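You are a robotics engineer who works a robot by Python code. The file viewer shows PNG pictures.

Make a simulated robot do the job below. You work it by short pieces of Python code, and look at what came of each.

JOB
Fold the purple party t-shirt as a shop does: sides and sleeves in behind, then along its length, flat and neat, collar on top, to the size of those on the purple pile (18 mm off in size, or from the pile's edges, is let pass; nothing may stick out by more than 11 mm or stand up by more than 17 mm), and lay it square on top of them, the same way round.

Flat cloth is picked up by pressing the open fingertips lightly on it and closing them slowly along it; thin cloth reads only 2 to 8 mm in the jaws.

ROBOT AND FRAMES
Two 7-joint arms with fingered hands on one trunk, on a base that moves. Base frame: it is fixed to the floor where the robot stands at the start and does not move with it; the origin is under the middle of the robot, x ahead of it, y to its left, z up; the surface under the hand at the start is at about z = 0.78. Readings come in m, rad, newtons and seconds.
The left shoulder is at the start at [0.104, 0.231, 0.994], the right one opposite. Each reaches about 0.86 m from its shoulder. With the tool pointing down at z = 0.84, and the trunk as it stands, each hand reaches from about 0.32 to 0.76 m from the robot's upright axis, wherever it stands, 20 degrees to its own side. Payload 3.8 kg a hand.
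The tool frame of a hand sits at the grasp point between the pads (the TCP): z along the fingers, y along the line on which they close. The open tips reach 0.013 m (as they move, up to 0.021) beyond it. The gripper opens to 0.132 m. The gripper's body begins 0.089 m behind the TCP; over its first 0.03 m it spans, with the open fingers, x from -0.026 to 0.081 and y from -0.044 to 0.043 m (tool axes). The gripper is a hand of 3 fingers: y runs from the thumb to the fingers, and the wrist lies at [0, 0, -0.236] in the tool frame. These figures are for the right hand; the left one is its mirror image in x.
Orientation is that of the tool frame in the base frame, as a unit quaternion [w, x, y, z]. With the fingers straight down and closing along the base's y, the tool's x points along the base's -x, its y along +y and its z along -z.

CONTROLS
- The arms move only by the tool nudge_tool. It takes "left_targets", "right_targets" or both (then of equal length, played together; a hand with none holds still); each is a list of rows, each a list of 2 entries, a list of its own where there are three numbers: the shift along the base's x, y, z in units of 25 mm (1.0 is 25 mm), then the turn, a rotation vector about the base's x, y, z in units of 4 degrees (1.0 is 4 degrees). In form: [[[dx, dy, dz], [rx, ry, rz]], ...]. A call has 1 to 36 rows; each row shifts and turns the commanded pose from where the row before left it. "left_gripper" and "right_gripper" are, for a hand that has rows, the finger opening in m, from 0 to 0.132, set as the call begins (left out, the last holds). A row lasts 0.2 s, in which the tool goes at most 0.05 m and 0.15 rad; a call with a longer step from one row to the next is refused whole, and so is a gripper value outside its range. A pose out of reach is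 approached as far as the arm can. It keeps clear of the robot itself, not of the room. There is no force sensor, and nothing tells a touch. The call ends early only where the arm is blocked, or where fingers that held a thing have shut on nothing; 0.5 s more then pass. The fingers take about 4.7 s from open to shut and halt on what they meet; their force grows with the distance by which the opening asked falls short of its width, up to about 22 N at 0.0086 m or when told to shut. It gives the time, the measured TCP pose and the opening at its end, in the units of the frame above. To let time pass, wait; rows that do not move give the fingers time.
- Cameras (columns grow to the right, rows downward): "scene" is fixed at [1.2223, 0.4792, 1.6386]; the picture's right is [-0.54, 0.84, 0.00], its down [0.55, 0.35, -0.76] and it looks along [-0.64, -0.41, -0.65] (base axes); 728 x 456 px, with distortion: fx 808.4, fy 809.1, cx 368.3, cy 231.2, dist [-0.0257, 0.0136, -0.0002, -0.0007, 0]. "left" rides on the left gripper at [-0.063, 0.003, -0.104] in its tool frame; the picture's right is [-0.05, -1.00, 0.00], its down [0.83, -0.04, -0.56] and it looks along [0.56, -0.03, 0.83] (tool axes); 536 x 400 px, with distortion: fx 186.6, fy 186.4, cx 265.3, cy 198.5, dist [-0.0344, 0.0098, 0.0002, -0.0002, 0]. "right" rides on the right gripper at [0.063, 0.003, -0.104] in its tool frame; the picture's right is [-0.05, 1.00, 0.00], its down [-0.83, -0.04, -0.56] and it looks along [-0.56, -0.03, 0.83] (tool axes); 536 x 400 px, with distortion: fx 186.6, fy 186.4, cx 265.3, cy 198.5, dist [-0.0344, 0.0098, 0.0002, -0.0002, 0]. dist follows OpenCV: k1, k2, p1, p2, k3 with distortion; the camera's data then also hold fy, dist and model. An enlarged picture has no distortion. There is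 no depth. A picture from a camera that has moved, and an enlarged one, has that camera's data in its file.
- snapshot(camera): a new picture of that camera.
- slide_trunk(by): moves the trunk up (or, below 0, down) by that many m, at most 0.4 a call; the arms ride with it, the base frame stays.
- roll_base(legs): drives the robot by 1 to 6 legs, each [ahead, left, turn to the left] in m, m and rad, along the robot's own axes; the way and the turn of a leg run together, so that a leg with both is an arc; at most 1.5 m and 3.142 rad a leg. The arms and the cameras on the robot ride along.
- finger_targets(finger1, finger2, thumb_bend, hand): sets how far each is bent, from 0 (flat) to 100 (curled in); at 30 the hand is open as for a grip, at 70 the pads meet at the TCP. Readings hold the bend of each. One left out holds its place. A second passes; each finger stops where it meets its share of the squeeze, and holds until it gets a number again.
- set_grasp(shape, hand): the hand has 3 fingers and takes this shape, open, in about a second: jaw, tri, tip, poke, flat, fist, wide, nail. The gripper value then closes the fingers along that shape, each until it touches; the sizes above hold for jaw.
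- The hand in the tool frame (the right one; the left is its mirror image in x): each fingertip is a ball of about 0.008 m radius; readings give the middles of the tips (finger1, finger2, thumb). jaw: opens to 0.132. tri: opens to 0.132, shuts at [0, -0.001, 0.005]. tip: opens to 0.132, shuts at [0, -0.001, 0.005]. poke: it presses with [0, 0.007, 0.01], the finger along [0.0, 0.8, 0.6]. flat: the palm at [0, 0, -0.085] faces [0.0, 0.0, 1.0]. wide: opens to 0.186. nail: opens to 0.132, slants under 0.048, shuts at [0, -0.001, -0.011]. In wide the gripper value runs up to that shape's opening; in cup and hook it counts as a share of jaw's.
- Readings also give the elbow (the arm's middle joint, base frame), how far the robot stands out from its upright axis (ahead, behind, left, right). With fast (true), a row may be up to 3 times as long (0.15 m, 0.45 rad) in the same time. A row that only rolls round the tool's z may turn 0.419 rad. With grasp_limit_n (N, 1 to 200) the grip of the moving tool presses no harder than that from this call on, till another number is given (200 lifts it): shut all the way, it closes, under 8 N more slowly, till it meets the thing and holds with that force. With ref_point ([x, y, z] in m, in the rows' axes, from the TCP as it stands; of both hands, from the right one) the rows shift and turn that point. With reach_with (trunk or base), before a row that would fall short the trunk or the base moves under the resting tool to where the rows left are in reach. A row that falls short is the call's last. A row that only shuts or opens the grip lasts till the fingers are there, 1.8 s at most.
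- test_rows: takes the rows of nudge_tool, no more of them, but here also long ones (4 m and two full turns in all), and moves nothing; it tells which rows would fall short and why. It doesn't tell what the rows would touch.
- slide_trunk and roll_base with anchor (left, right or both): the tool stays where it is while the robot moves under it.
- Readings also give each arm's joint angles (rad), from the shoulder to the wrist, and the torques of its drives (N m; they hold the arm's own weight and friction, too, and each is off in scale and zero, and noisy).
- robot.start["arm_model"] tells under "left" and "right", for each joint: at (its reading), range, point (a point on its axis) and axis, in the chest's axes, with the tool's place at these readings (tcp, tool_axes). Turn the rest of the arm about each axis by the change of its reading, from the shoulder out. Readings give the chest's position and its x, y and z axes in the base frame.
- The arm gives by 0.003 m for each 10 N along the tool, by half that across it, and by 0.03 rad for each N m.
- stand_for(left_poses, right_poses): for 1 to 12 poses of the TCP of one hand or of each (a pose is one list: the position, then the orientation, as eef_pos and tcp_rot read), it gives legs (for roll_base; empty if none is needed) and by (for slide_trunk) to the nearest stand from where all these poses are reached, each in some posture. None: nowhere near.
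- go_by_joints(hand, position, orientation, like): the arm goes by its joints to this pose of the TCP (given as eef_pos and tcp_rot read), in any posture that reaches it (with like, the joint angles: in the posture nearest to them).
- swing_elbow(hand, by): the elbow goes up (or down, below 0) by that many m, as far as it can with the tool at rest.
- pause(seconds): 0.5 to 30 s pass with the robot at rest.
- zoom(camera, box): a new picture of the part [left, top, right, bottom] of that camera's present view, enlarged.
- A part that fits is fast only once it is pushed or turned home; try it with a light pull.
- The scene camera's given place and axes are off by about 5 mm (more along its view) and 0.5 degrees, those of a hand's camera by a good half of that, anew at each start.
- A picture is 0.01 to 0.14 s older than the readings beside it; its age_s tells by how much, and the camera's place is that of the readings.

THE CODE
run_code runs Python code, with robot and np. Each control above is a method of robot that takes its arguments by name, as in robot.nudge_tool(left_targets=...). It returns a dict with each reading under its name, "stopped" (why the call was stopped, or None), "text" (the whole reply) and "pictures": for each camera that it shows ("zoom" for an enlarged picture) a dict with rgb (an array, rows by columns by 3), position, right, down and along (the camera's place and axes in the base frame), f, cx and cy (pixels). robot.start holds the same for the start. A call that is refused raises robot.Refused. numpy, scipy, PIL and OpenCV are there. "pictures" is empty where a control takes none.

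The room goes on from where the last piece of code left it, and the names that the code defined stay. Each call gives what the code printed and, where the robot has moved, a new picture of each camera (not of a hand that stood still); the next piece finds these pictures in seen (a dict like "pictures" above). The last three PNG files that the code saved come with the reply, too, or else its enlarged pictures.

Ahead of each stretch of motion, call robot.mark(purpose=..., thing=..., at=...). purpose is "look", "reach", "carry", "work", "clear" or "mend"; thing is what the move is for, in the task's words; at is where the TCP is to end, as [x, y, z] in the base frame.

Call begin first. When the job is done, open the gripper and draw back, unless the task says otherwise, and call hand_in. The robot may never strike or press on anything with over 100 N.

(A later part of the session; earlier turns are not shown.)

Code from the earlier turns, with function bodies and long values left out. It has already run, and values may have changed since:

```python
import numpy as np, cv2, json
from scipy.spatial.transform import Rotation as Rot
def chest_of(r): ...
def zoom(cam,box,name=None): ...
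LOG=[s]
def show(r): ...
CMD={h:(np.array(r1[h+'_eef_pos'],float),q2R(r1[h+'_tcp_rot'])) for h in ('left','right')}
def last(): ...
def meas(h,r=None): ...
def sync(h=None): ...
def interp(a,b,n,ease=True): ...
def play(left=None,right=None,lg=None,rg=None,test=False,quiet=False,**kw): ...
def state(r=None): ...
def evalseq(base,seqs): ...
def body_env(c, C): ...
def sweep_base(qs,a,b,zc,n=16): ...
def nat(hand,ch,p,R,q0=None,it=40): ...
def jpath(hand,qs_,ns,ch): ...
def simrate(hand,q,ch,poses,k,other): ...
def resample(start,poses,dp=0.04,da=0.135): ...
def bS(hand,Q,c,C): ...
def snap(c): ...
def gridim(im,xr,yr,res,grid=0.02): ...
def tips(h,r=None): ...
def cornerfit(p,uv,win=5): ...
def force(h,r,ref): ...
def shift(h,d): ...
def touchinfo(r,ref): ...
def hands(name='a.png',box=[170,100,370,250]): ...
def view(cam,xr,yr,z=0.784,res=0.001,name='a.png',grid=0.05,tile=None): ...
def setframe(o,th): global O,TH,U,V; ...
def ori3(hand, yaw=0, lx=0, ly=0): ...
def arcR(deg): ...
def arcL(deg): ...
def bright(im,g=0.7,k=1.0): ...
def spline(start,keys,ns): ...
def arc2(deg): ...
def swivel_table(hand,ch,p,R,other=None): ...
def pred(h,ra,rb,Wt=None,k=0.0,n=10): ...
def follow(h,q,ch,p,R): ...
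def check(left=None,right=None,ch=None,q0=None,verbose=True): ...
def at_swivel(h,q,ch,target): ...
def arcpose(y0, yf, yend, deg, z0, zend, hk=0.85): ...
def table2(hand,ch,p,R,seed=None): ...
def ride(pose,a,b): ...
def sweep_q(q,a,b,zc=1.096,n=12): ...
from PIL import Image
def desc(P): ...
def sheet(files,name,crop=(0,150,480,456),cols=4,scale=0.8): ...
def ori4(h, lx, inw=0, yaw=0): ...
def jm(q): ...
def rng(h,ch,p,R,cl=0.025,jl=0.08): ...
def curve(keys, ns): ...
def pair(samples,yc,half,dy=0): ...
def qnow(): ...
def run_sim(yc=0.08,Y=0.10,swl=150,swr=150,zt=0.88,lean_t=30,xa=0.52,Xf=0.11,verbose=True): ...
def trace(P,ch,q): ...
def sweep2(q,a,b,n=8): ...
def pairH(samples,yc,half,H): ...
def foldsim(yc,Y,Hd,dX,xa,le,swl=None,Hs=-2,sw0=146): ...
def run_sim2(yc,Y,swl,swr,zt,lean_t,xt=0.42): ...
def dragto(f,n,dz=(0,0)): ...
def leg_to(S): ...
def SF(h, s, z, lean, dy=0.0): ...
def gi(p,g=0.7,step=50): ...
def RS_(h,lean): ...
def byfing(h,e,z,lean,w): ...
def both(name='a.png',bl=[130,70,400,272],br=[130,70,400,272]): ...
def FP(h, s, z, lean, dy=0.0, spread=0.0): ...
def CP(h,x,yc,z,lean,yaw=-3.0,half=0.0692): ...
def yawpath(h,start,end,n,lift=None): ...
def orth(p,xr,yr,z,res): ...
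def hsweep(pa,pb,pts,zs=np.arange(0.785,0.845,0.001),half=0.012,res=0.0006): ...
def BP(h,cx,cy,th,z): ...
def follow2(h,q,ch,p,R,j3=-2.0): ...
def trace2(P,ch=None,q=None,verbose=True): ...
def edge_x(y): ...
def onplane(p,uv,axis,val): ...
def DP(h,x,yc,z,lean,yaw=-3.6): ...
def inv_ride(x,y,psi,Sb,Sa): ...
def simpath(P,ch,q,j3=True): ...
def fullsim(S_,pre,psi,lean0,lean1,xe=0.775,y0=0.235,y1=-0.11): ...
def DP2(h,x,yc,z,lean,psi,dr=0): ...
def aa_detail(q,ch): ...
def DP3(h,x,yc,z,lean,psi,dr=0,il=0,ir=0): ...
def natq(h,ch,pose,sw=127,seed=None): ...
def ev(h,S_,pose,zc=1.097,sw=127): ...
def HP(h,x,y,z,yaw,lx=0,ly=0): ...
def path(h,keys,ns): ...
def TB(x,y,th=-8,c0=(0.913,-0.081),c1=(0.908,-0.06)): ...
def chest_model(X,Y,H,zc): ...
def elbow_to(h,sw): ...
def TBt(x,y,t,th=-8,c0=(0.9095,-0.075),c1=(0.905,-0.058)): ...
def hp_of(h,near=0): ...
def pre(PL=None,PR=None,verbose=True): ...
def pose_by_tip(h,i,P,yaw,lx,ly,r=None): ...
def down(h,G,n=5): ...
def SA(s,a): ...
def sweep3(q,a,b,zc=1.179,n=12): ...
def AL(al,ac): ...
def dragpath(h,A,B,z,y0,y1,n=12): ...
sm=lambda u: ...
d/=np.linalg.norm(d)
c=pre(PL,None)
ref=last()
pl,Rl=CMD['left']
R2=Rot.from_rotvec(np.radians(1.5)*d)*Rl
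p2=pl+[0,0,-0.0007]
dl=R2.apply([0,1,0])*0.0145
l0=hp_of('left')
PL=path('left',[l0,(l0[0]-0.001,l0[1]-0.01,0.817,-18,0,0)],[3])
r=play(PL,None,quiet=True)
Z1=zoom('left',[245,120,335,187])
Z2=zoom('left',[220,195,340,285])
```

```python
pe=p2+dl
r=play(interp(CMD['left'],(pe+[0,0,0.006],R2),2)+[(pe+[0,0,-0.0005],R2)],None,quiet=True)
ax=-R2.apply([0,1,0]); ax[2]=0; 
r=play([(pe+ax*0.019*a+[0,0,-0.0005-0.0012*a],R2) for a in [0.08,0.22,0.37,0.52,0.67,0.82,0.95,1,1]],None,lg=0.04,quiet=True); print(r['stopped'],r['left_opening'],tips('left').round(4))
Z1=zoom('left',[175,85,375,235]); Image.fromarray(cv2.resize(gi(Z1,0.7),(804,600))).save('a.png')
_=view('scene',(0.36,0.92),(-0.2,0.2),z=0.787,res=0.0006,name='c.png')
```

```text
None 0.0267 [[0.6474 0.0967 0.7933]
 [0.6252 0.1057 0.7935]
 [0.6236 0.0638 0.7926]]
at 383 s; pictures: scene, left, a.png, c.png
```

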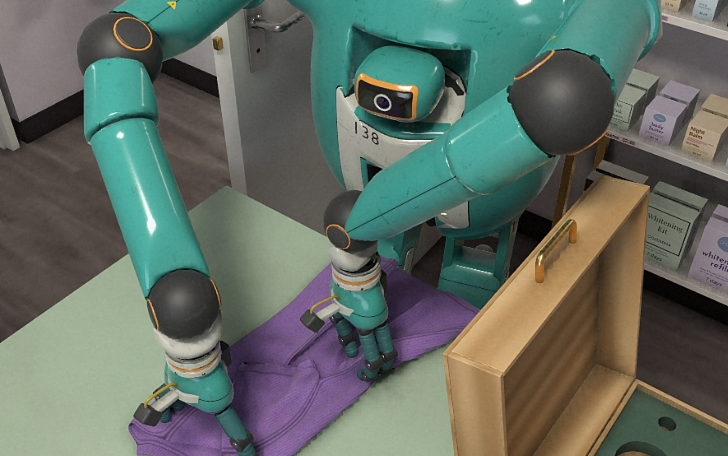

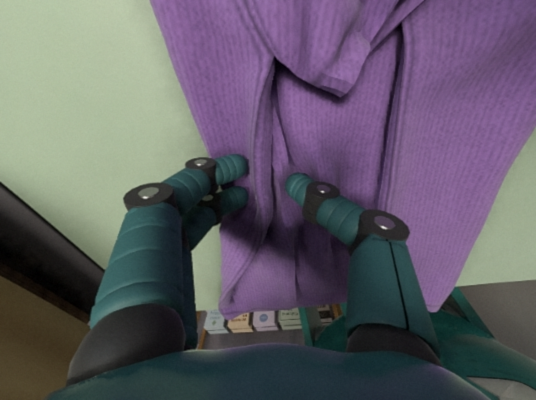

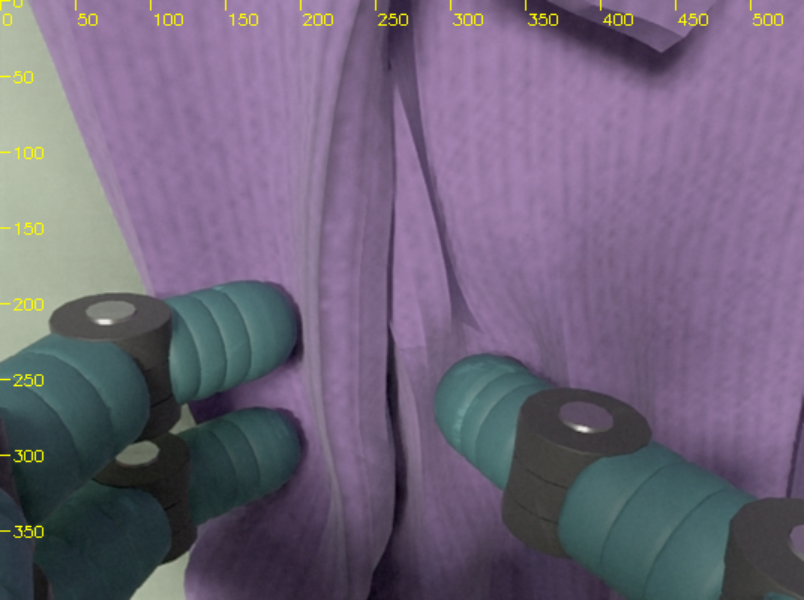

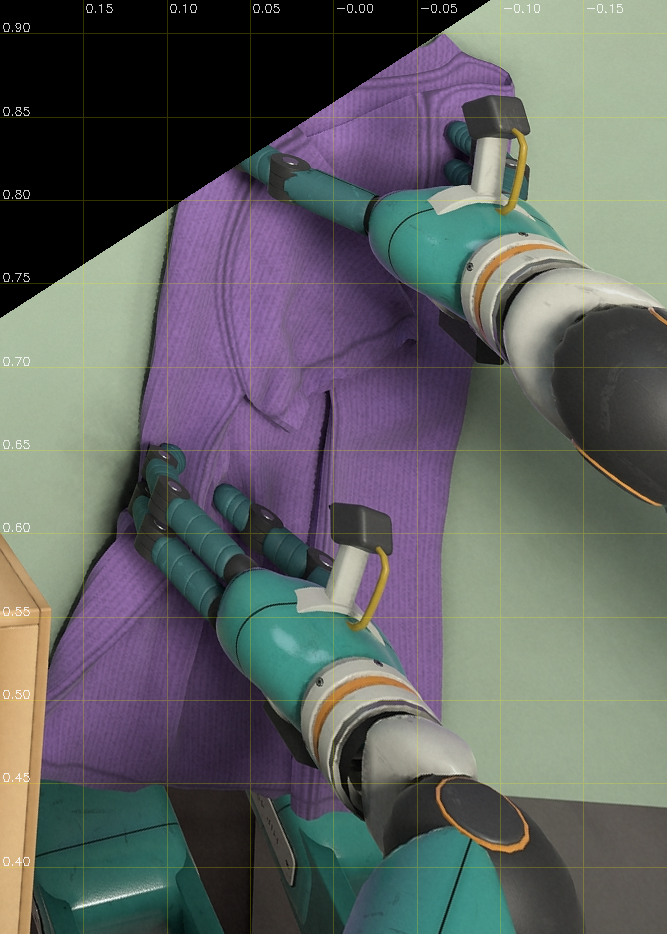

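```python
r0=hp_of('right'); pl,Rl=CMD['left']
T=tips('left'); fm=(T[0]+T[1])/2; dR=Rot.from_rotvec(np.radians(-6)*d); piv=fm+(pl-meas('left')[0])
GLt=(piv+dR.apply(pl-piv),dR*Rl)
PR=path('right',[r0,(0.832,0.006,0.825,-8,0,0),(0.71,-0.032,0.85,-60,0,0),(0.622,-0.037,0.825,-92,0,0),(0.615,-0.036,0.803,-94,0,0)],[2,7,6,3])
PL=interp(CMD['left'],GLt,4); PL=PL+[PL[-1]]*(len(PR)-len(PL))
c=pre(PL,PR); assert c['ok'] and c['clr']>0.012 and c['aa']>0.008
robot.mark(purpose='mend',thing='pleat in the purple party t-shirt',at=[0.615,-0.058,0.797])
ref=play(PL,PR,lg=0.028,rg=0.10,quiet=True)
r=play(None,[HP('right',0.615,-0.036,0.799,-94),HP('right',0.615,-0.036,0.796,-94)],quiet=True); touchinfo(r,ref); print(tips('left').round(4),tips('right').round(4)); state()
```

```text
step [0.024 0.157] every row is in reach 
  {'L': (0.026, 'lidhandle8@10'), 'R': (0.06, 'door0@0'), 'body': 0.119, 'aa': 0.03, 'em': {'left': 0, 'right': 0}, 'j7': 2.18} [128, 144] 
  {'L': (0.006, 'lidhandle7@10'), 'R': (0.06, 'door0@0'), 'body': 0.119, 'aa': 0.03, 'em': {'left': 0, 'right': 0}, 'j7': 2.07} [122, 121] 
  [ 1.86  0.53 -2.05  1.88 -1.55  0.75 -0.47] [ 2.06  0.51 -2.31  2.11 -1.73  0.56  2.18]
Traceback (most recent call last):
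  File "code257", line 6, in <module>
    c=pre(PL,PR); assert c['ok'] and c['clr']>0.012 and c['aa']>0.008
                         ^^^^^^^^^^^^^^^^^^^^^^^^^^^^^^^^^^^^^^^^^^^^
AssertionError
at 383 s; pictures: scene
```

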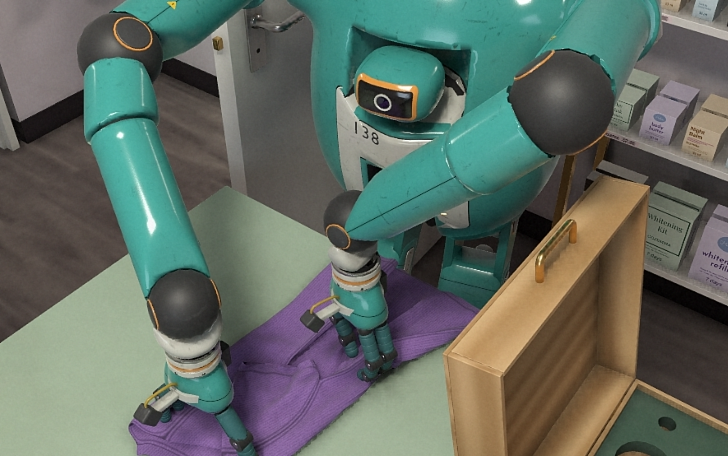

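```python
PR=path('right',[r0,(0.832,0.006,0.825,-9,0,0),(0.71,-0.032,0.85,-58,0,0),(0.622,-0.037,0.825,-92,0,0),(0.615,-0.036,0.803,-94,0,0)],[2,8,6,3])
PL=interp(CMD['left'],GLt,4); PL=PL+[PL[-1]]*(len(PR)-len(PL))
c=pre(PL,PR); assert c['ok'] and c['clr']>0.0 and c['aa']>0.008
robot.mark(purpose='mend',thing='pleat in the purple party t-shirt',at=[0.615,-0.058,0.797])
ref=play(PL,PR,lg=0.028,rg=0.10,quiet=True)
r=play(None,[HP('right',0.615,-0.036,0.799,-94),HP('right',0.615,-0.036,0.796,-94)],quiet=True); touchinfo(r,ref); print(tips('left').round(4),tips('right').round(4)); state()
```

```text
step [0.021 0.124] every row is in reach 
  {'L': (0.026, 'lidhandle8@10'), 'R': (0.06, 'door0@0'), 'body': 0.119, 'aa': 0.03, 'em': {'left': 0, 'right': 0}, 'j7': 2.18} [128, 144] 
  {'L': (0.006, 'lidhandle7@10'), 'R': (0.06, 'door0@0'), 'body': 0.119, 'aa': 0.03, 'em': {'left': 0, 'right': 0}, 'j7': 2.07} [122, 121] 
  [ 1.86  0.53 -2.05  1.88 -1.55  0.75 -0.47] [ 2.05  0.52 -2.3   2.11 -1.73  0.56  2.18]
   left z 0.7993 err [ 1.1 -0.4  1.8] F [ 0.1 -0.1  1. ] tips z [5.1 5.9 3.8] open 0.0286
   right z 0.7987 err [ 0.8 -0.5  2.7] F [-0.4 -1.6  5.1] tips z [5.7 4.8 3.8] open 0.1
[[0.6504 0.0969 0.7926]
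 [0.6275 0.1057 0.7919]
 [0.6224 0.0599 0.7971]] [[ 0.5559 -0.0448  0.7934]
 [ 0.559  -0.0201  0.7942]
 [ 0.6751 -0.0404  0.7946]]
left sw 128 (0.027, 'lidhandle8') body 0.134 err mm [ 1.1 -0.4  1.8] deg [0. 0. 0.]
right sw 136 (0.06, 'door0') body 0.121 err mm [ 0.8 -0.5  2.7] deg [-0.2  0.3  0.4]
arm-arm 0.032
at 388 s; pictures: scene, right, left
```

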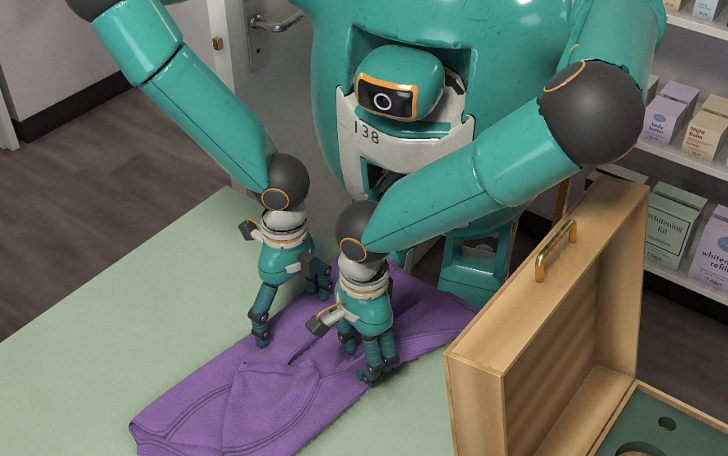

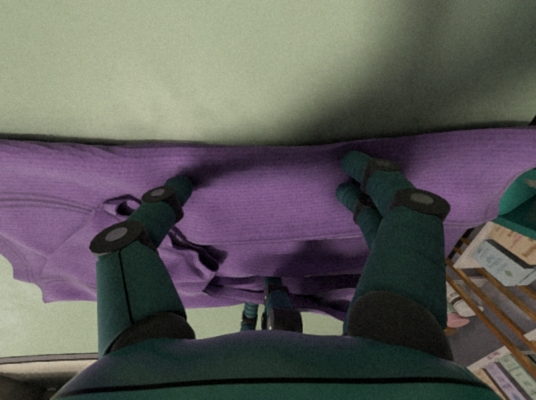

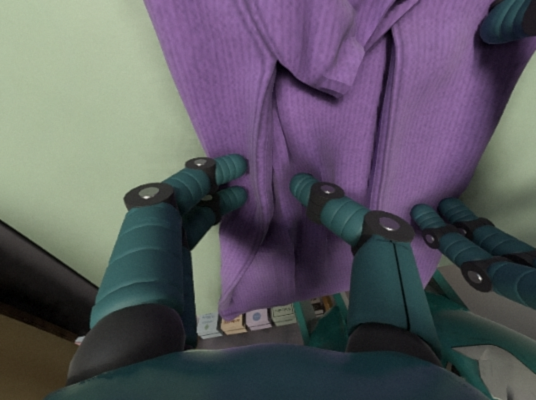

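```python
r=play(None,[HP('right',0.615-0.001*a,-0.036-0.021*a,0.7965,-94) for a in (0.15,0.45,0.8,1.0)],quiet=True); touchinfo(r,ref)
Z1=zoom('left',[175,55,415,235]); Image.fromarray(cv2.resize(gi(Z1,0.7),(1072,800))).save('a.png')
_=view('scene',(0.36,0.92),(-0.2,0.2),z=0.787,res=0.0006,name='c.png')
```

```text
left z 0.7993 err [ 1.1 -0.4  1.8] F [-0.2 -0.1  0.8] tips z [5.1 5.9 3.8] open 0.0294
   right z 0.7987 err [ 0.9 -0.1  2.2] F [-0.4  0.2  5.5] tips z [5.2 4.8 3.8] open 0.0995
at 390 s; pictures: scene, right, a.png, c.png
```

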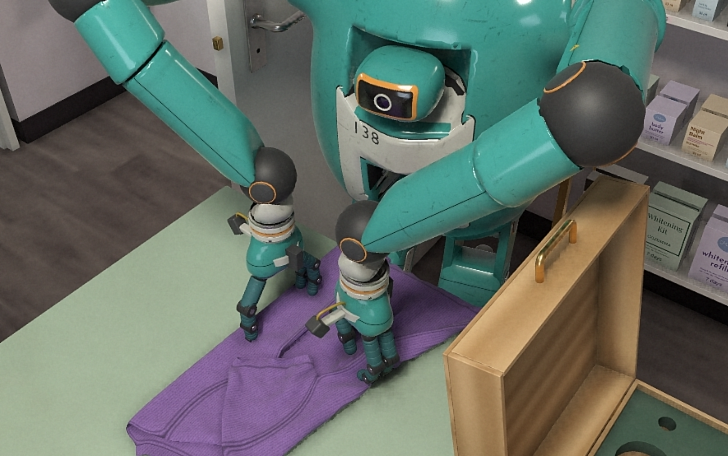

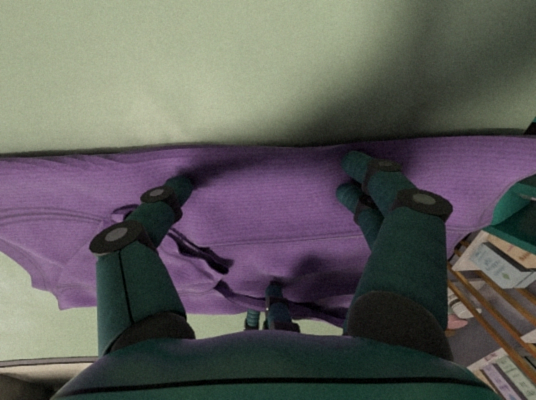

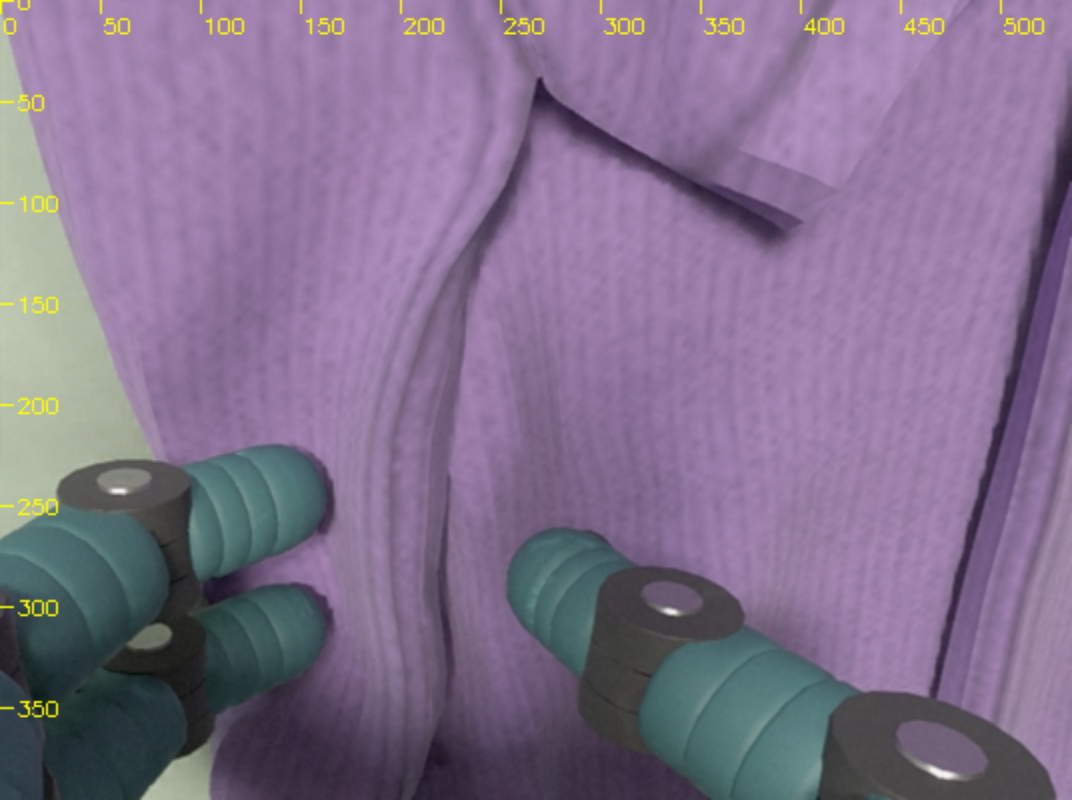

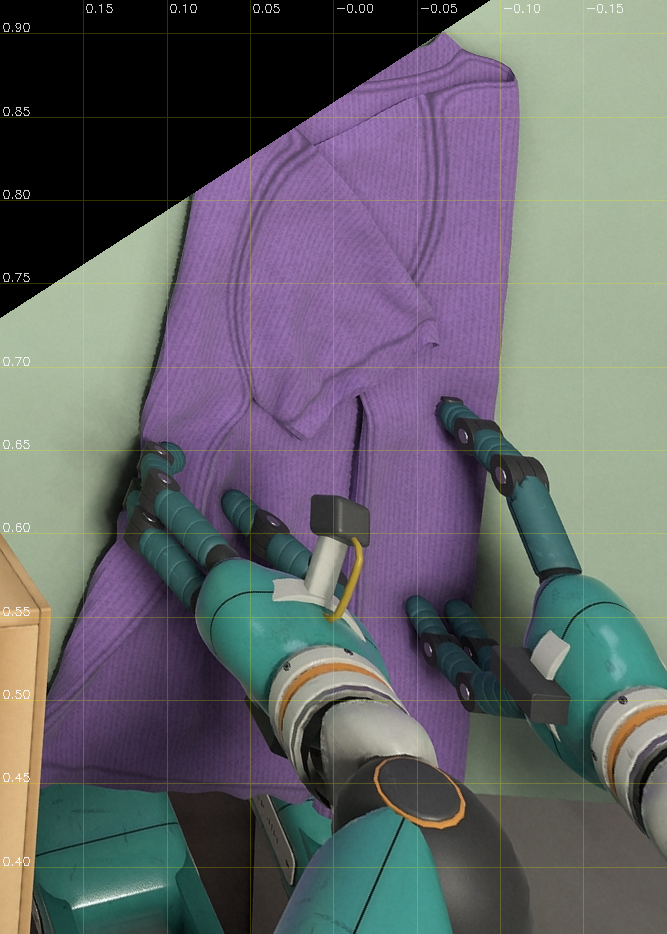

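```python
r=play(None,[HP('right',0.614,-0.059,0.7965,-94),HP('right',0.614,-0.061,0.7965,-94)],quiet=True)
pl,Rl=CMD['left']; ay=Rl.apply([0,1,0]); ay[2]=0; ay/=np.linalg.norm(ay)
fr=[0.1,0.3,0.5,0.72,0.92,1,1,1]; dz=[0.0003,0.001,0.002,0.003,0.0042,0.005,0.005,0.005]
r=play([(pl+ay*0.011*a+[0,0,b-0.0008*a],Rl) for a,b in zip(fr,dz)],None,lg=0.0,grasp_limit_n=12,quiet=True); print(r['stopped'],r['left_opening'],r['left_bend'],tips('left').round(4))
Z1=zoom('left',[175,85,375,235]); Image.fromarray(cv2.resize(gi(Z1,0.7),(804,600))).save('a.png'); zoom('scene',[290,310,450,410],'b.png')
```

```text
None 0.0 [71.0, 71.0, 70.0] [[0.6467 0.0915 0.7947]
 [0.6246 0.101  0.795 ]
 [0.6311 0.0852 0.7975]]
at 392 s; pictures: scene, right, left, a.png, b.png
```

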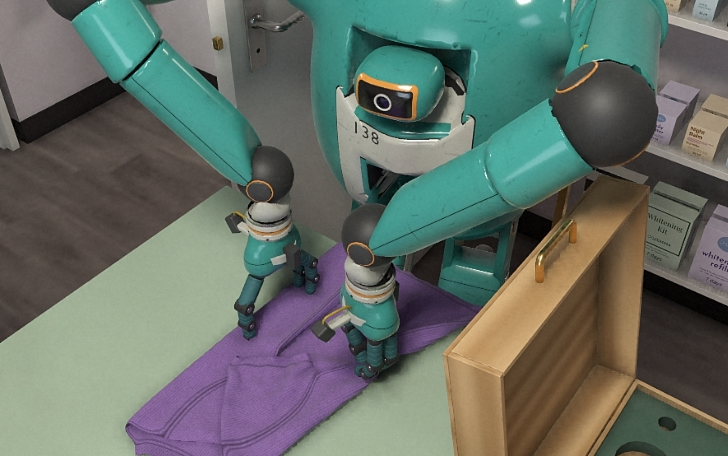

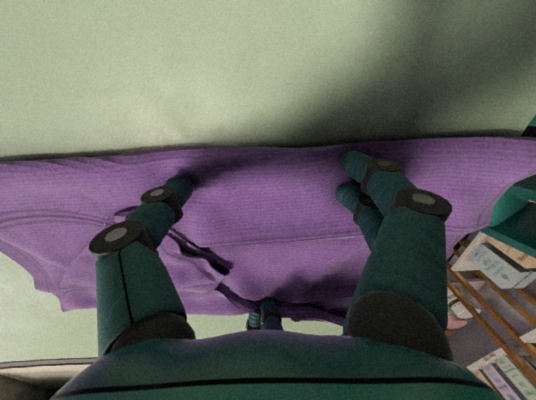

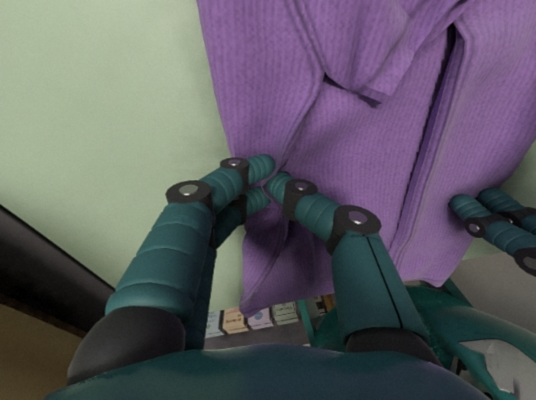

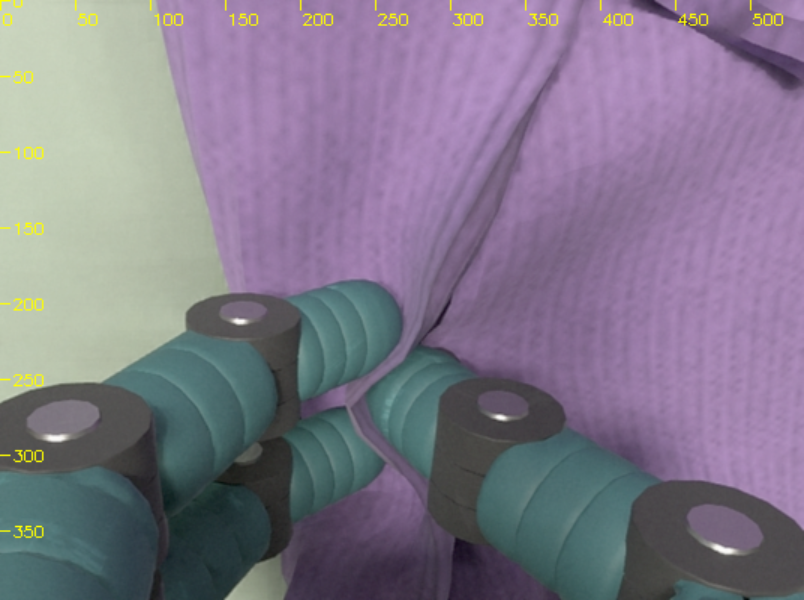

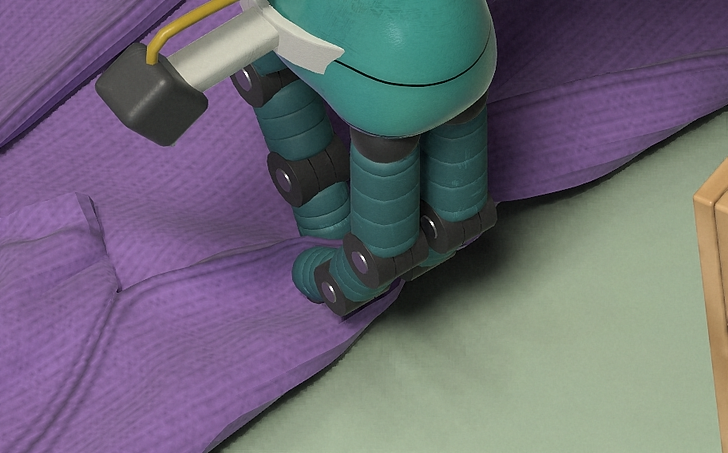

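```python
l0=hp_of('left'); r0=hp_of('right'); print(np.round(l0,4))
PL=path('left',[l0,(0.632,0.082,0.811,-16,0,0),(0.628,0.045,0.808,-8,0,8)],[3,6]); PR=path('right',[r0,(0.614,-0.063,0.825,-94,0,0),(0.62,-0.125,0.86,-94,0,4)],[3,6])
c=pre(PL,PR); assert c['ok'] and c['clr']>0.0 and c['aa']>0.008
robot.mark(purpose='mend',thing='right side flap of the purple party t-shirt',at=[0.628,0.04,0.805])
r=play(PL,PR,quiet=True); print(r['stopped'])
_=view('scene',(0.36,0.92),(-0.2,0.2),z=0.787,res=0.0005,name='c.png')
```

```text
[  0.6336   0.0919   0.8017 -20.6452  -1.5862  -3.7111]
step [0.017 0.037] every row is in reach 
  {'L': (0.029, 'lidhandle8@0'), 'R': (0.061, 'door0@0'), 'body': 0.097, 'aa': 0.049, 'em': {'left': 0, 'right': 0}, 'j7': 2.13} [130, 136] 
  {'L': (0.016, 'lidhandle8@0'), 'R': (0.06, 'door0@0'), 'body': 0.102, 'aa': 0.049, 'em': {'left': 0, 'right': 0}, 'j7': 2.05} [125, 120] 
  [ 1.95  0.3  -2.02  1.77 -1.47  0.94 -0.14] [ 2.07  1.   -2.31  2.36 -1.81  0.66  1.94]
None
at 395 s; pictures: scene, right, left, c.png
```

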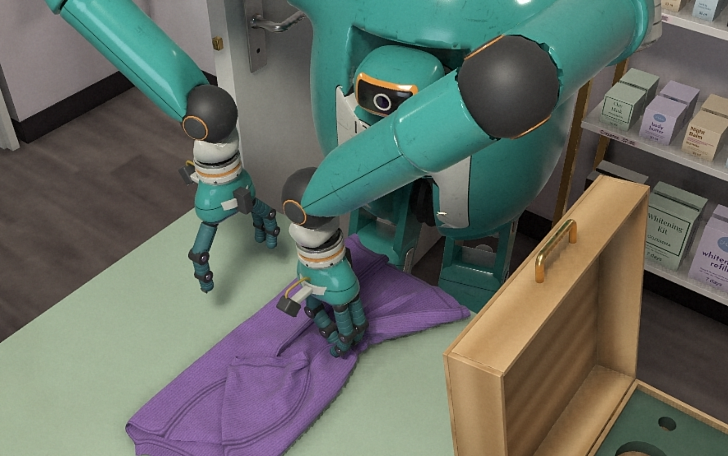

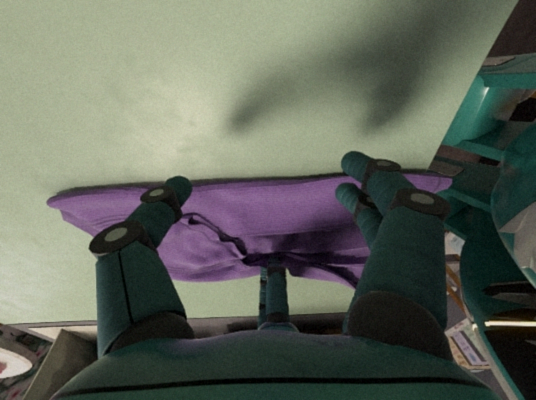

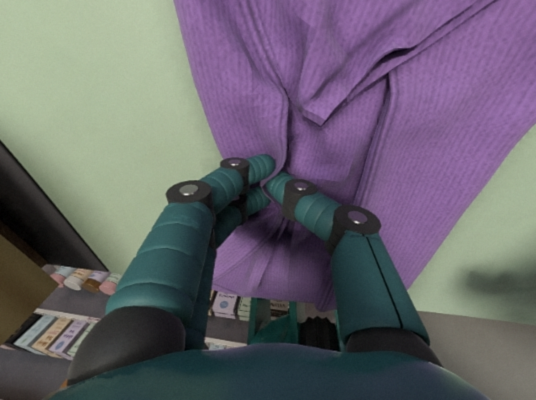

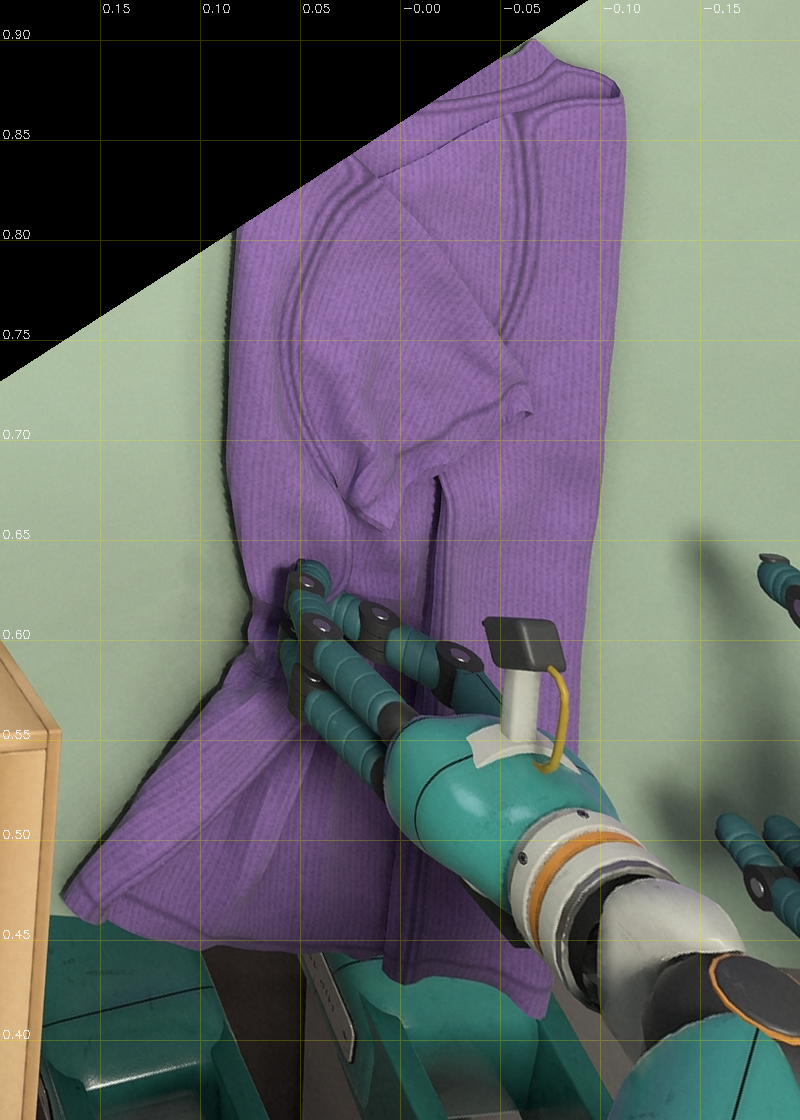

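```python
l0=hp_of('left')
PL=path('left',[l0,(0.628,0.04,0.805,-8,0,6),(0.627,0.027,0.809,-7,0,2),(0.622,0.02,0.83,-6,0,0),(0.59,0.06,0.865,-10,0,0)],[3,4,3,5])
c=pre(PL,None); assert c['ok'] and c['clr']>0.0 and c['aa']>0.008
r=play(PL,None,lg=0.035,quiet=True); print(r['stopped'],r['left_opening'])
_=view('scene',(0.36,0.92),(-0.2,0.2),z=0.787,res=0.0005,name='c.png')
_=view('left',(0.38,0.74),(-0.14,0.22),z=0.787,res=0.0005,name='b.png',tile=(140,104))
```

```text
step [0.018 0.024] every row is in reach 
  {'L': (0.07, 'lidhandle5@5'), 'R': (0.061, 'door0@0'), 'body': 0.096, 'aa': 0.059, 'em': {'left': 0, 'right': 0}, 'j7': 1.9} [129, 129] 
  {'L': (0.064, 'lidhandle6@5'), 'R': (0.061, 'door0@0'), 'body': 0.096, 'aa': 0.059, 'em': {'left': 0, 'right': 0}, 'j7': 1.9} [127, 129] 
  [ 2.04  0.52 -1.97  2.07 -1.53  0.85 -0.08] [ 1.97  1.07 -2.19  2.36 -1.81  0.77  1.9 ]
None 0.0357
at 402 s; pictures: scene, left, c.png, b.png
```

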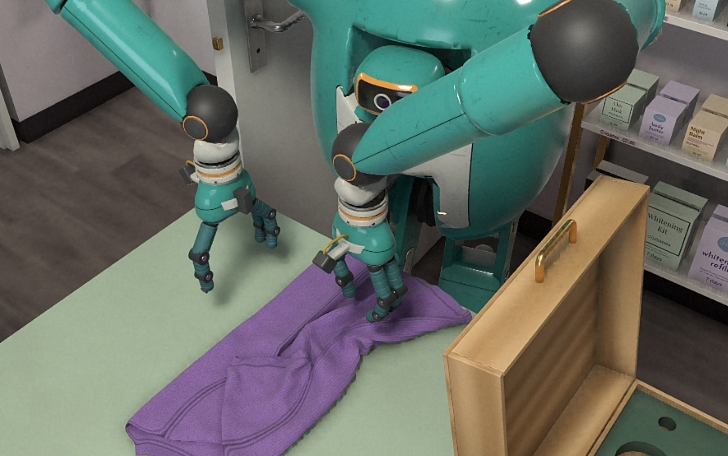

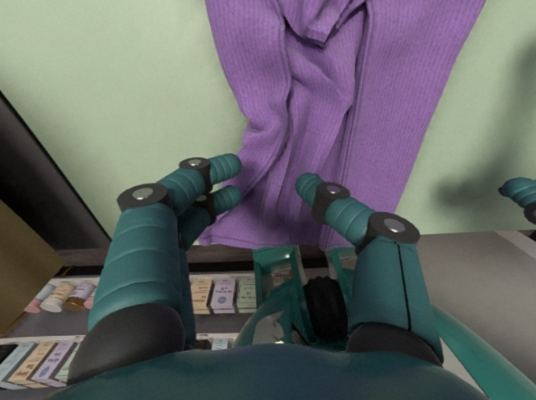

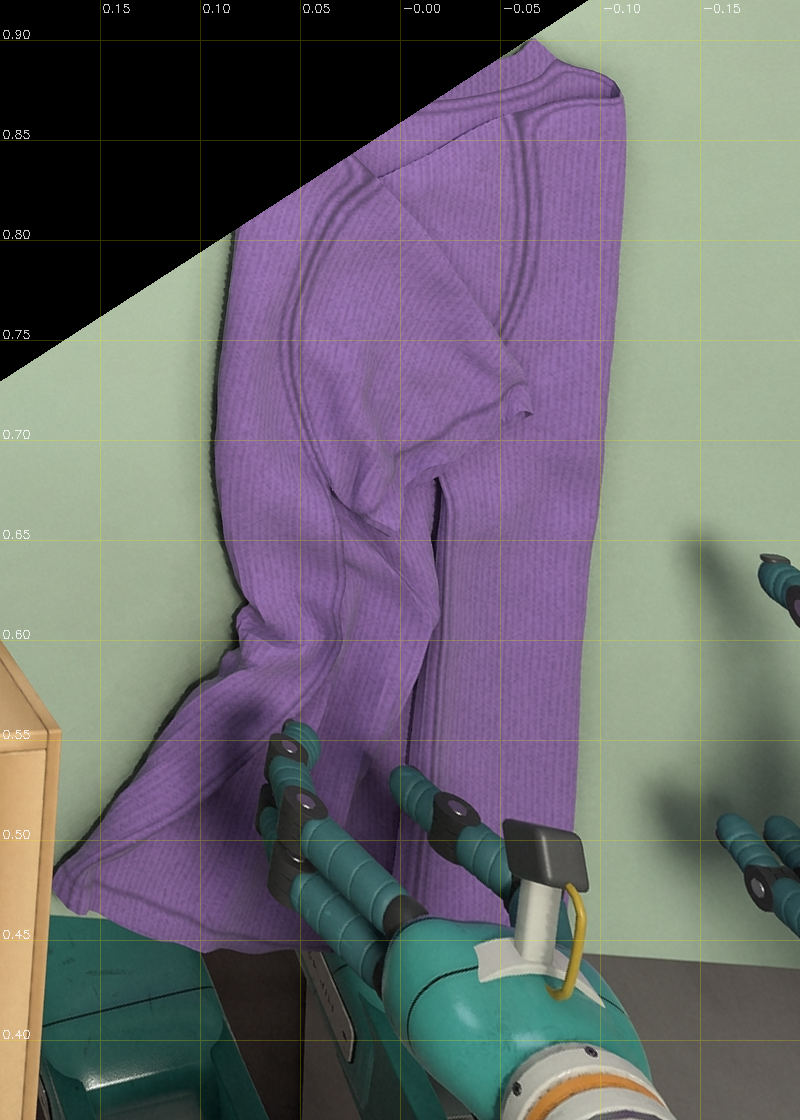

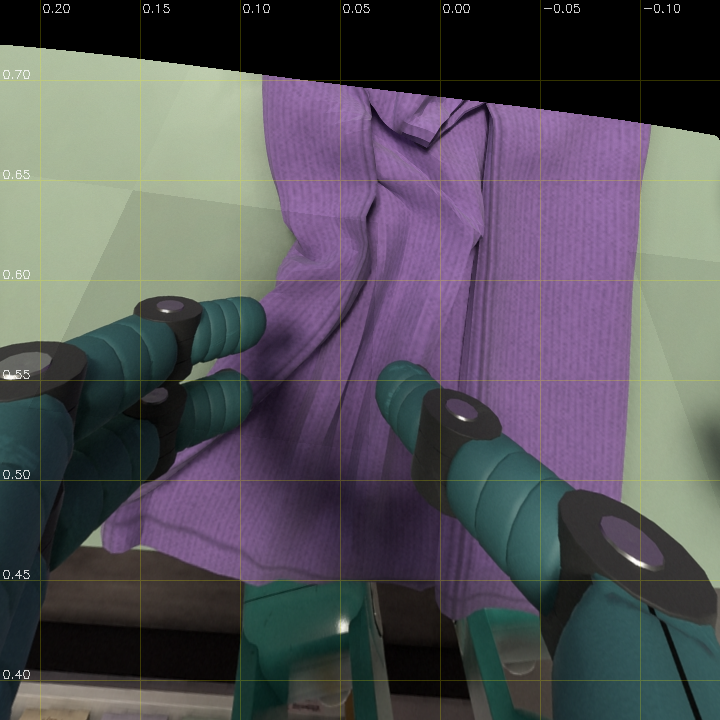

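```python
poses={'hem0':('left',HP('left',0.48,0.155,0.797,-10,0,0)),'hemUp':('left',HP('left',0.44,0.13,0.87,-4,0,0)),'hemEnd':('left',HP('left',0.435,0.02,0.80,-4,0,20)),'hemEnd10':('left',HP('left',0.435,0.02,0.80,-4,-10,20)),
 'tip0':('right',HP('right',0.72,-0.04,0.80,-10,0,0)),'tipUp':('right',HP('right',0.78,0.11,0.96,-4,5,0)),'tipEnd':('right',HP('right',0.775,-0.065,0.81,-4,8,25))}
for S_ in [(0.21,0.0,6),(0.18,0.02,3),(0.18,0.02,8),(0.15,0.03,3)]:
    print(S_, sweep3(qnow(),tuple(last()['robot x, y, heading']),(S_[0],S_[1],np.radians(S_[2]))))
    for k,(h,p_) in poses.items(): print('    %-9s'%k,' | '.join(ev(h,S_,p_,1.179,sw) for sw in (125,138)))
ZS=zoom('scene',[400,285,480,335]); Image.fromarray(gi(ZS,0.85)).save('a.png'); ZS2=zoom('scene',[205,335,325,410]); Image.fromarray(gi(ZS2,0.85)).save('b.png')
```

```text
(0.21, 0.0, 6) {'left': (0.088, 'lidhandle8'), 'right': (0.026, 'door3')}
    hem0      0.008lid9 b0.11 j4 2.23 sw125 | 0.036lid10 b0.11 j4 2.23 sw137
    hemUp     0.072lid10 b0.06 j4 2.44 sw125 | 0.099lid10 b0.06 j4 2.43 sw138
    hemEnd    0.073table16 b0.04 j4 1.89 sw124 | 0.073table16 b0.03 j4 1.88 sw137
    hemEnd10  0.071table16 b0.07 j4 1.78 sw124 | 0.071table16 b0.05 j4 1.77 sw137
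    tip0      0.058door0 b0.14 j4 1.34 sw124 | 0.059door0 b0.13 j4 1.33 sw137
    tipUp     0.059door0 b0.08 j4 0.67 sw126 | 0.059door0 b0.07 j4 0.66 sw137
    tipEnd    0.044door2 b0.17 j4 1.37 sw123 | 0.056door2 b0.17 j4 1.37 sw137
(0.18, 0.02, 3) {'left': (0.088, 'lidhandle8'), 'right': (0.012, 'door4')}
    hem0      0.009lid9 b0.13 j4 2.16 sw125 | 0.033lid10 b0.13 j4 2.15 sw136
    hemUp     0.072lid10 b0.08 j4 2.35 sw125 | 0.098lid10 b0.08 j4 2.35 sw138
    hemEnd    0.073table16 b0.06 j4 1.78 sw124 | 0.073table16 b0.05 j4 1.78 sw137
    hemEnd10  0.071table16 b0.07 j4 1.67 sw124 | 0.071table16 b0.05 j4 1.66 sw137
    tip0      0.074door0 b0.13 j4 1.13 sw124 | 0.075door0 b0.12 j4 1.13 sw137
    tipUp     X | X
    tipEnd    0.055door3 b0.16 j4 1.13 sw124 | 0.067door3 b0.15 j4 1.13 sw136
(0.18, 0.02, 8) {'left': (0.087, 'lidhandle8'), 'right': (0.038, 'door3')}
    hem0      0.008lid9 b0.13 j4 2.09 sw125 | 0.035lid10 b0.13 j4 2.08 sw138
    hemUp     0.072lid10 b0.08 j4 2.29 sw125 | 0.098lid10 b0.08 j4 2.28 sw138
    hemEnd    0.073table16 b0.05 j4 1.73 sw124 | 0.073table16 b0.03 j4 1.72 sw137
    hemEnd10  0.071table16 b0.06 j4 1.60 sw124 | 0.071table16 b0.04 j4 1.60 sw137
    tip0      0.079table16 b0.15 j4 1.26 sw124 | 0.079table16 b0.14 j4 1.26 sw137
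    tipUp     0.080door0 b0.08 j4 0.57 sw125 | 0.080door0 b0.08 j4 0.56 sw137
    tipEnd    0.059door3 b0.17 j4 1.26 sw124 | 0.072door2 b0.17 j4 1.26 sw137
(0.15, 0.03, 3) {'left': (0.088, 'lidhandle8'), 'right': (0.002, 'door4')}
    hem0      0.007lid9 b0.15 j4 2.05 sw125 | 0.035lid10 b0.15 j4 2.04 sw138
    hemUp     0.072lid10 b0.10 j4 2.24 sw125 | 0.097lid10 b0.10 j4 2.24 sw138
    hemEnd    0.073table16 b0.06 j4 1.67 sw124 | 0.073table16 b0.05 j4 1.66 sw137
    hemEnd10  0.071table16 b0.07 j4 1.54 sw124 | 0.071table16 b0.05 j4 1.54 sw137
    tip0      0.079table16 b0.12 j4 0.94 sw124 | 0.079table16 b0.12 j4 0.94 sw137
    tipUp     X | X
    tipEnd    0.070door3 b0.15 j4 0.91 sw124 | 0.078table16 b0.15 j4 0.91 sw137
at 402 s; pictures: a.png, b.png
```

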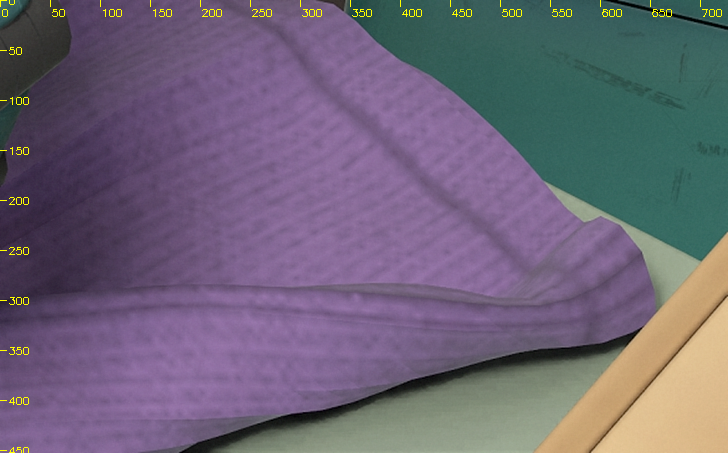

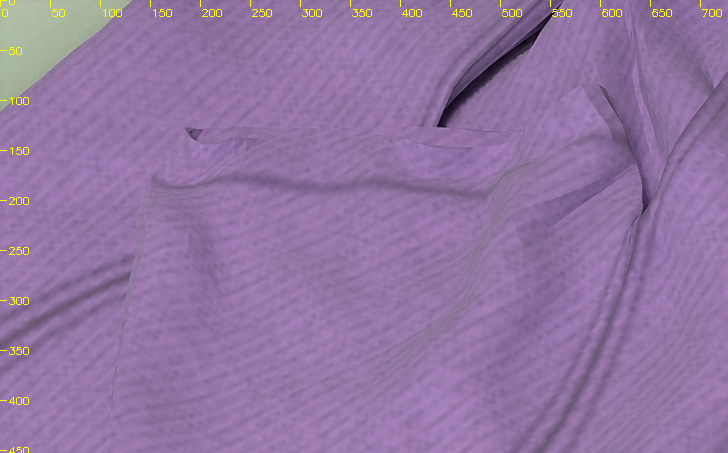

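```python
Sb=(0.215,0.005,np.radians(7)); print(sweep3(qnow(),tuple(last()['robot x, y, heading']),Sb))
robot.mark(purpose='mend',thing='right side flap of the purple party t-shirt',at=[0.48,0.155,0.797])
r=robot.roll_base(legs=[leg_to(Sb)]); show(r); sync(); state()
dz=elbow_to('left',142); r=robot.swing_elbow(hand='left',by=dz); LOG.append(r); state()
l0=hp_of('left'); r0=hp_of('right',-90); print(np.round(l0,3),np.round(r0,3))
```

```text
{'left': (0.088, 'lidhandle8'), 'right': (0.037, 'door2')}
stopped None t 403.6
left [0.52, 0.0569, 0.8646] [-0.001, 0.118, 0.993, -0.001] open 0.0357 bend [59.0, 60.0, 59.0] elbow [0.5249, 0.284, 1.296]
   q [2.035, 0.525, -1.976, 2.07, -1.522, 0.85, -0.087] tau [13.46, 2.95, 4.72, -1.04, -0.02, 0.07, 0.06]
right [0.5385, -0.1302, 0.8607] [0.024, -0.661, 0.75, 0.024] open 0.1006 bend [40.0, 40.0, 40.0] elbow [0.548, -0.365, 1.3011]
   q [1.969, 1.068, -2.19, 2.36, -1.805, 0.771, 1.895] tau [13.17, 2.44, 3.38, 1.1, 0.12, 0.03, -0.05]
robot x, y, heading [0.2152, 0.0065, 0.12]; stands out [0.4, 0.28, 0.32, 0.49]; chest position [0.205, 0.005, 1.1792]; chest axes [[0.9814, 0.1186, -0.1508], [-0.12, 0.9928, 0.0001], [0.1498, 0.018, 0.9886]]; trunk travel left (down, up) [-0.476, 0.006]; 
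left sw 129 (0.099, 'lidhandle8') body 0.098 err mm [0. 0. 0.] deg [0. 0. 0.]
right sw 129 (0.041, 'door2') body 0.142 err mm [0. 0. 0.] deg [0. 0. 0.]
arm-arm 0.102
left elbow by 0.04 [ 2.2   0.43 -2.14  2.06 -1.4   0.64 -0.12]
left sw 142 (0.141, 'lidhandle8') body 0.097 err mm [-1.2  0.  -0.3] deg [-0.  -0.  -0.1]
right sw 129 (0.041, 'door2') body 0.141 err mm [-0.5  0.3  0.4] deg [0. 0. 0.]
arm-arm 0.101
[  0.52    0.057   0.865 -13.554  -0.127  -0.1  ] [  0.538  -0.13    0.861 -97.218   0.245   3.881]
at 405 s; pictures: scene, right, left
```

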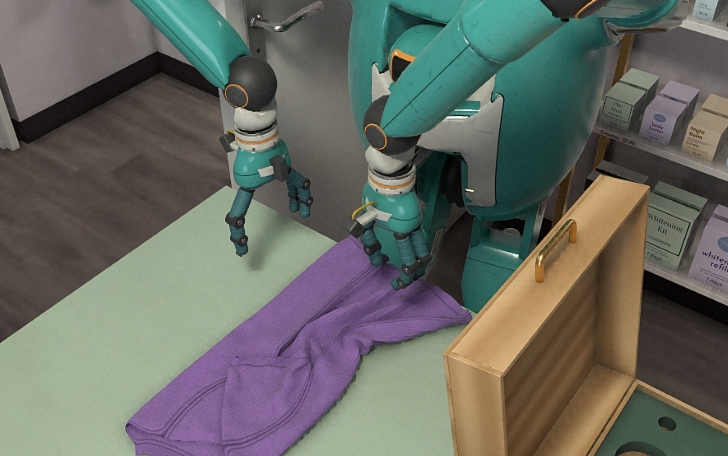

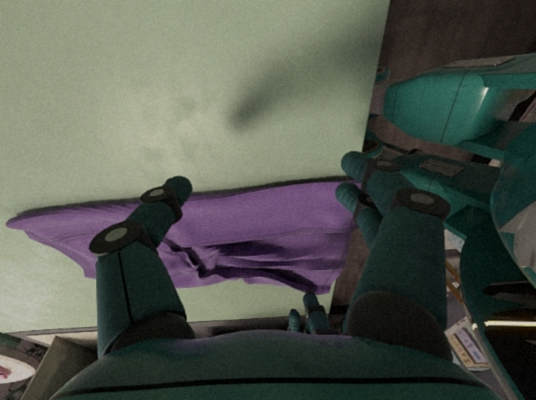

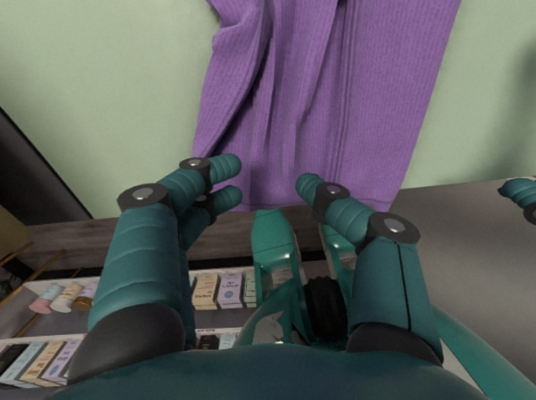

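```python
PL=path('left',[l0,(0.495,0.115,0.855,-14,0,0),(0.484,0.153,0.835,-15,0,0)],[7,7]); PR=path('right',[r0,(0.63,-0.085,0.86,-55,0,2),(0.722,-0.04,0.842,-9,0,0)],[7,7])
c=pre(PL,PR); assert c['ok'] and c['aa']>0.012
qn,inn=simpath({'left':PL,'right':PR},chest_of(last()),qnow(),False); assert min(inn['L'][0],inn['R'][0])>0.02
r=play(PL,PR,rg=0.03); state()
ZR=zoom('right',[185,85,345,205]); ZL=zoom('left',[185,85,345,205]); ZS=zoom('scene',[185,315,297,385]); ZS2=zoom('scene',[410,275,490,325])
Image.fromarray(np.hstack([gi(ZL,0.75),gi(ZR,0.7)])).save('a.png'); Image.fromarray(gi(ZS,0.85)).save('b.png'); Image.fromarray(gi(ZS2,0.85)).save('c.png')
```

```text
step [0.015 0.119] every row is in reach 
  {'L': (0.074, 'lid11@13'), 'R': (0.045, 'door2@0'), 'body': 0.089, 'aa': 0.107, 'em': {'left': 0, 'right': 0}, 'j7': 1.75} [147, 125] 
  {'L': (0.022, 'lid10@13'), 'R': (0.034, 'door2@0'), 'body': 0.089, 'aa': 0.107, 'em': {'left': 0, 'right': 0}, 'j7': 1.71} [120, 119] 
  [ 2.16  0.58 -2.36  2.29 -1.84  0.53  0.11] [ 1.81  0.69 -1.95  1.48 -1.29  0.98 -0.26]
stopped None t 408.0
left [0.4829, 0.1528, 0.8352] [0.001, 0.132, 0.991, 0.0] open 0.0357 bend [59.0, 60.0, 59.0] elbow [0.5089, 0.3341, 1.3079]
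   q [2.053, 0.679, -2.25, 2.299, -1.843, 0.681, 0.04] tau [11.71, 1.92, 3.26, -0.52, -0.1, -0.01, 0.1]
right [0.7206, -0.0404, 0.8424] [0.0, 0.997, -0.079, 0.001] open 0.0317 bend [61.0, 61.0, 60.0] elbow [0.594, -0.2609, 1.236]
   q [1.798, 0.691, -1.934, 1.491, -1.306, 0.988, -0.248] tau [17.82, 5.39, 5.09, -0.91, -0.04, -0.1, 0.01]
robot x, y, heading [0.215, 0.0065, 0.12]; stands out [0.58, 0.28, 0.36, 0.39]; chest position [0.204, 0.0048, 1.1793]; chest axes [[0.9817, 0.1186, -0.1491], [-0.1199, 0.9928, 0.0002], [0.1481, 0.0176, 0.9888]]; trunk travel left (down, up) [-0.476, 0.006]; 
left sw 138 (0.058, 'lid10') body 0.094 err mm [-1.1 -0.2  0.2] deg [-0.  -0.1 -0.2]
right sw 124 (0.067, 'door0') body 0.155 err mm [-1.4 -0.4  0.4] deg [-0.  -0.1 -0.1]
arm-arm 0.181
at 408 s; pictures: scene, right, left, a.png, b.png, c.png
```

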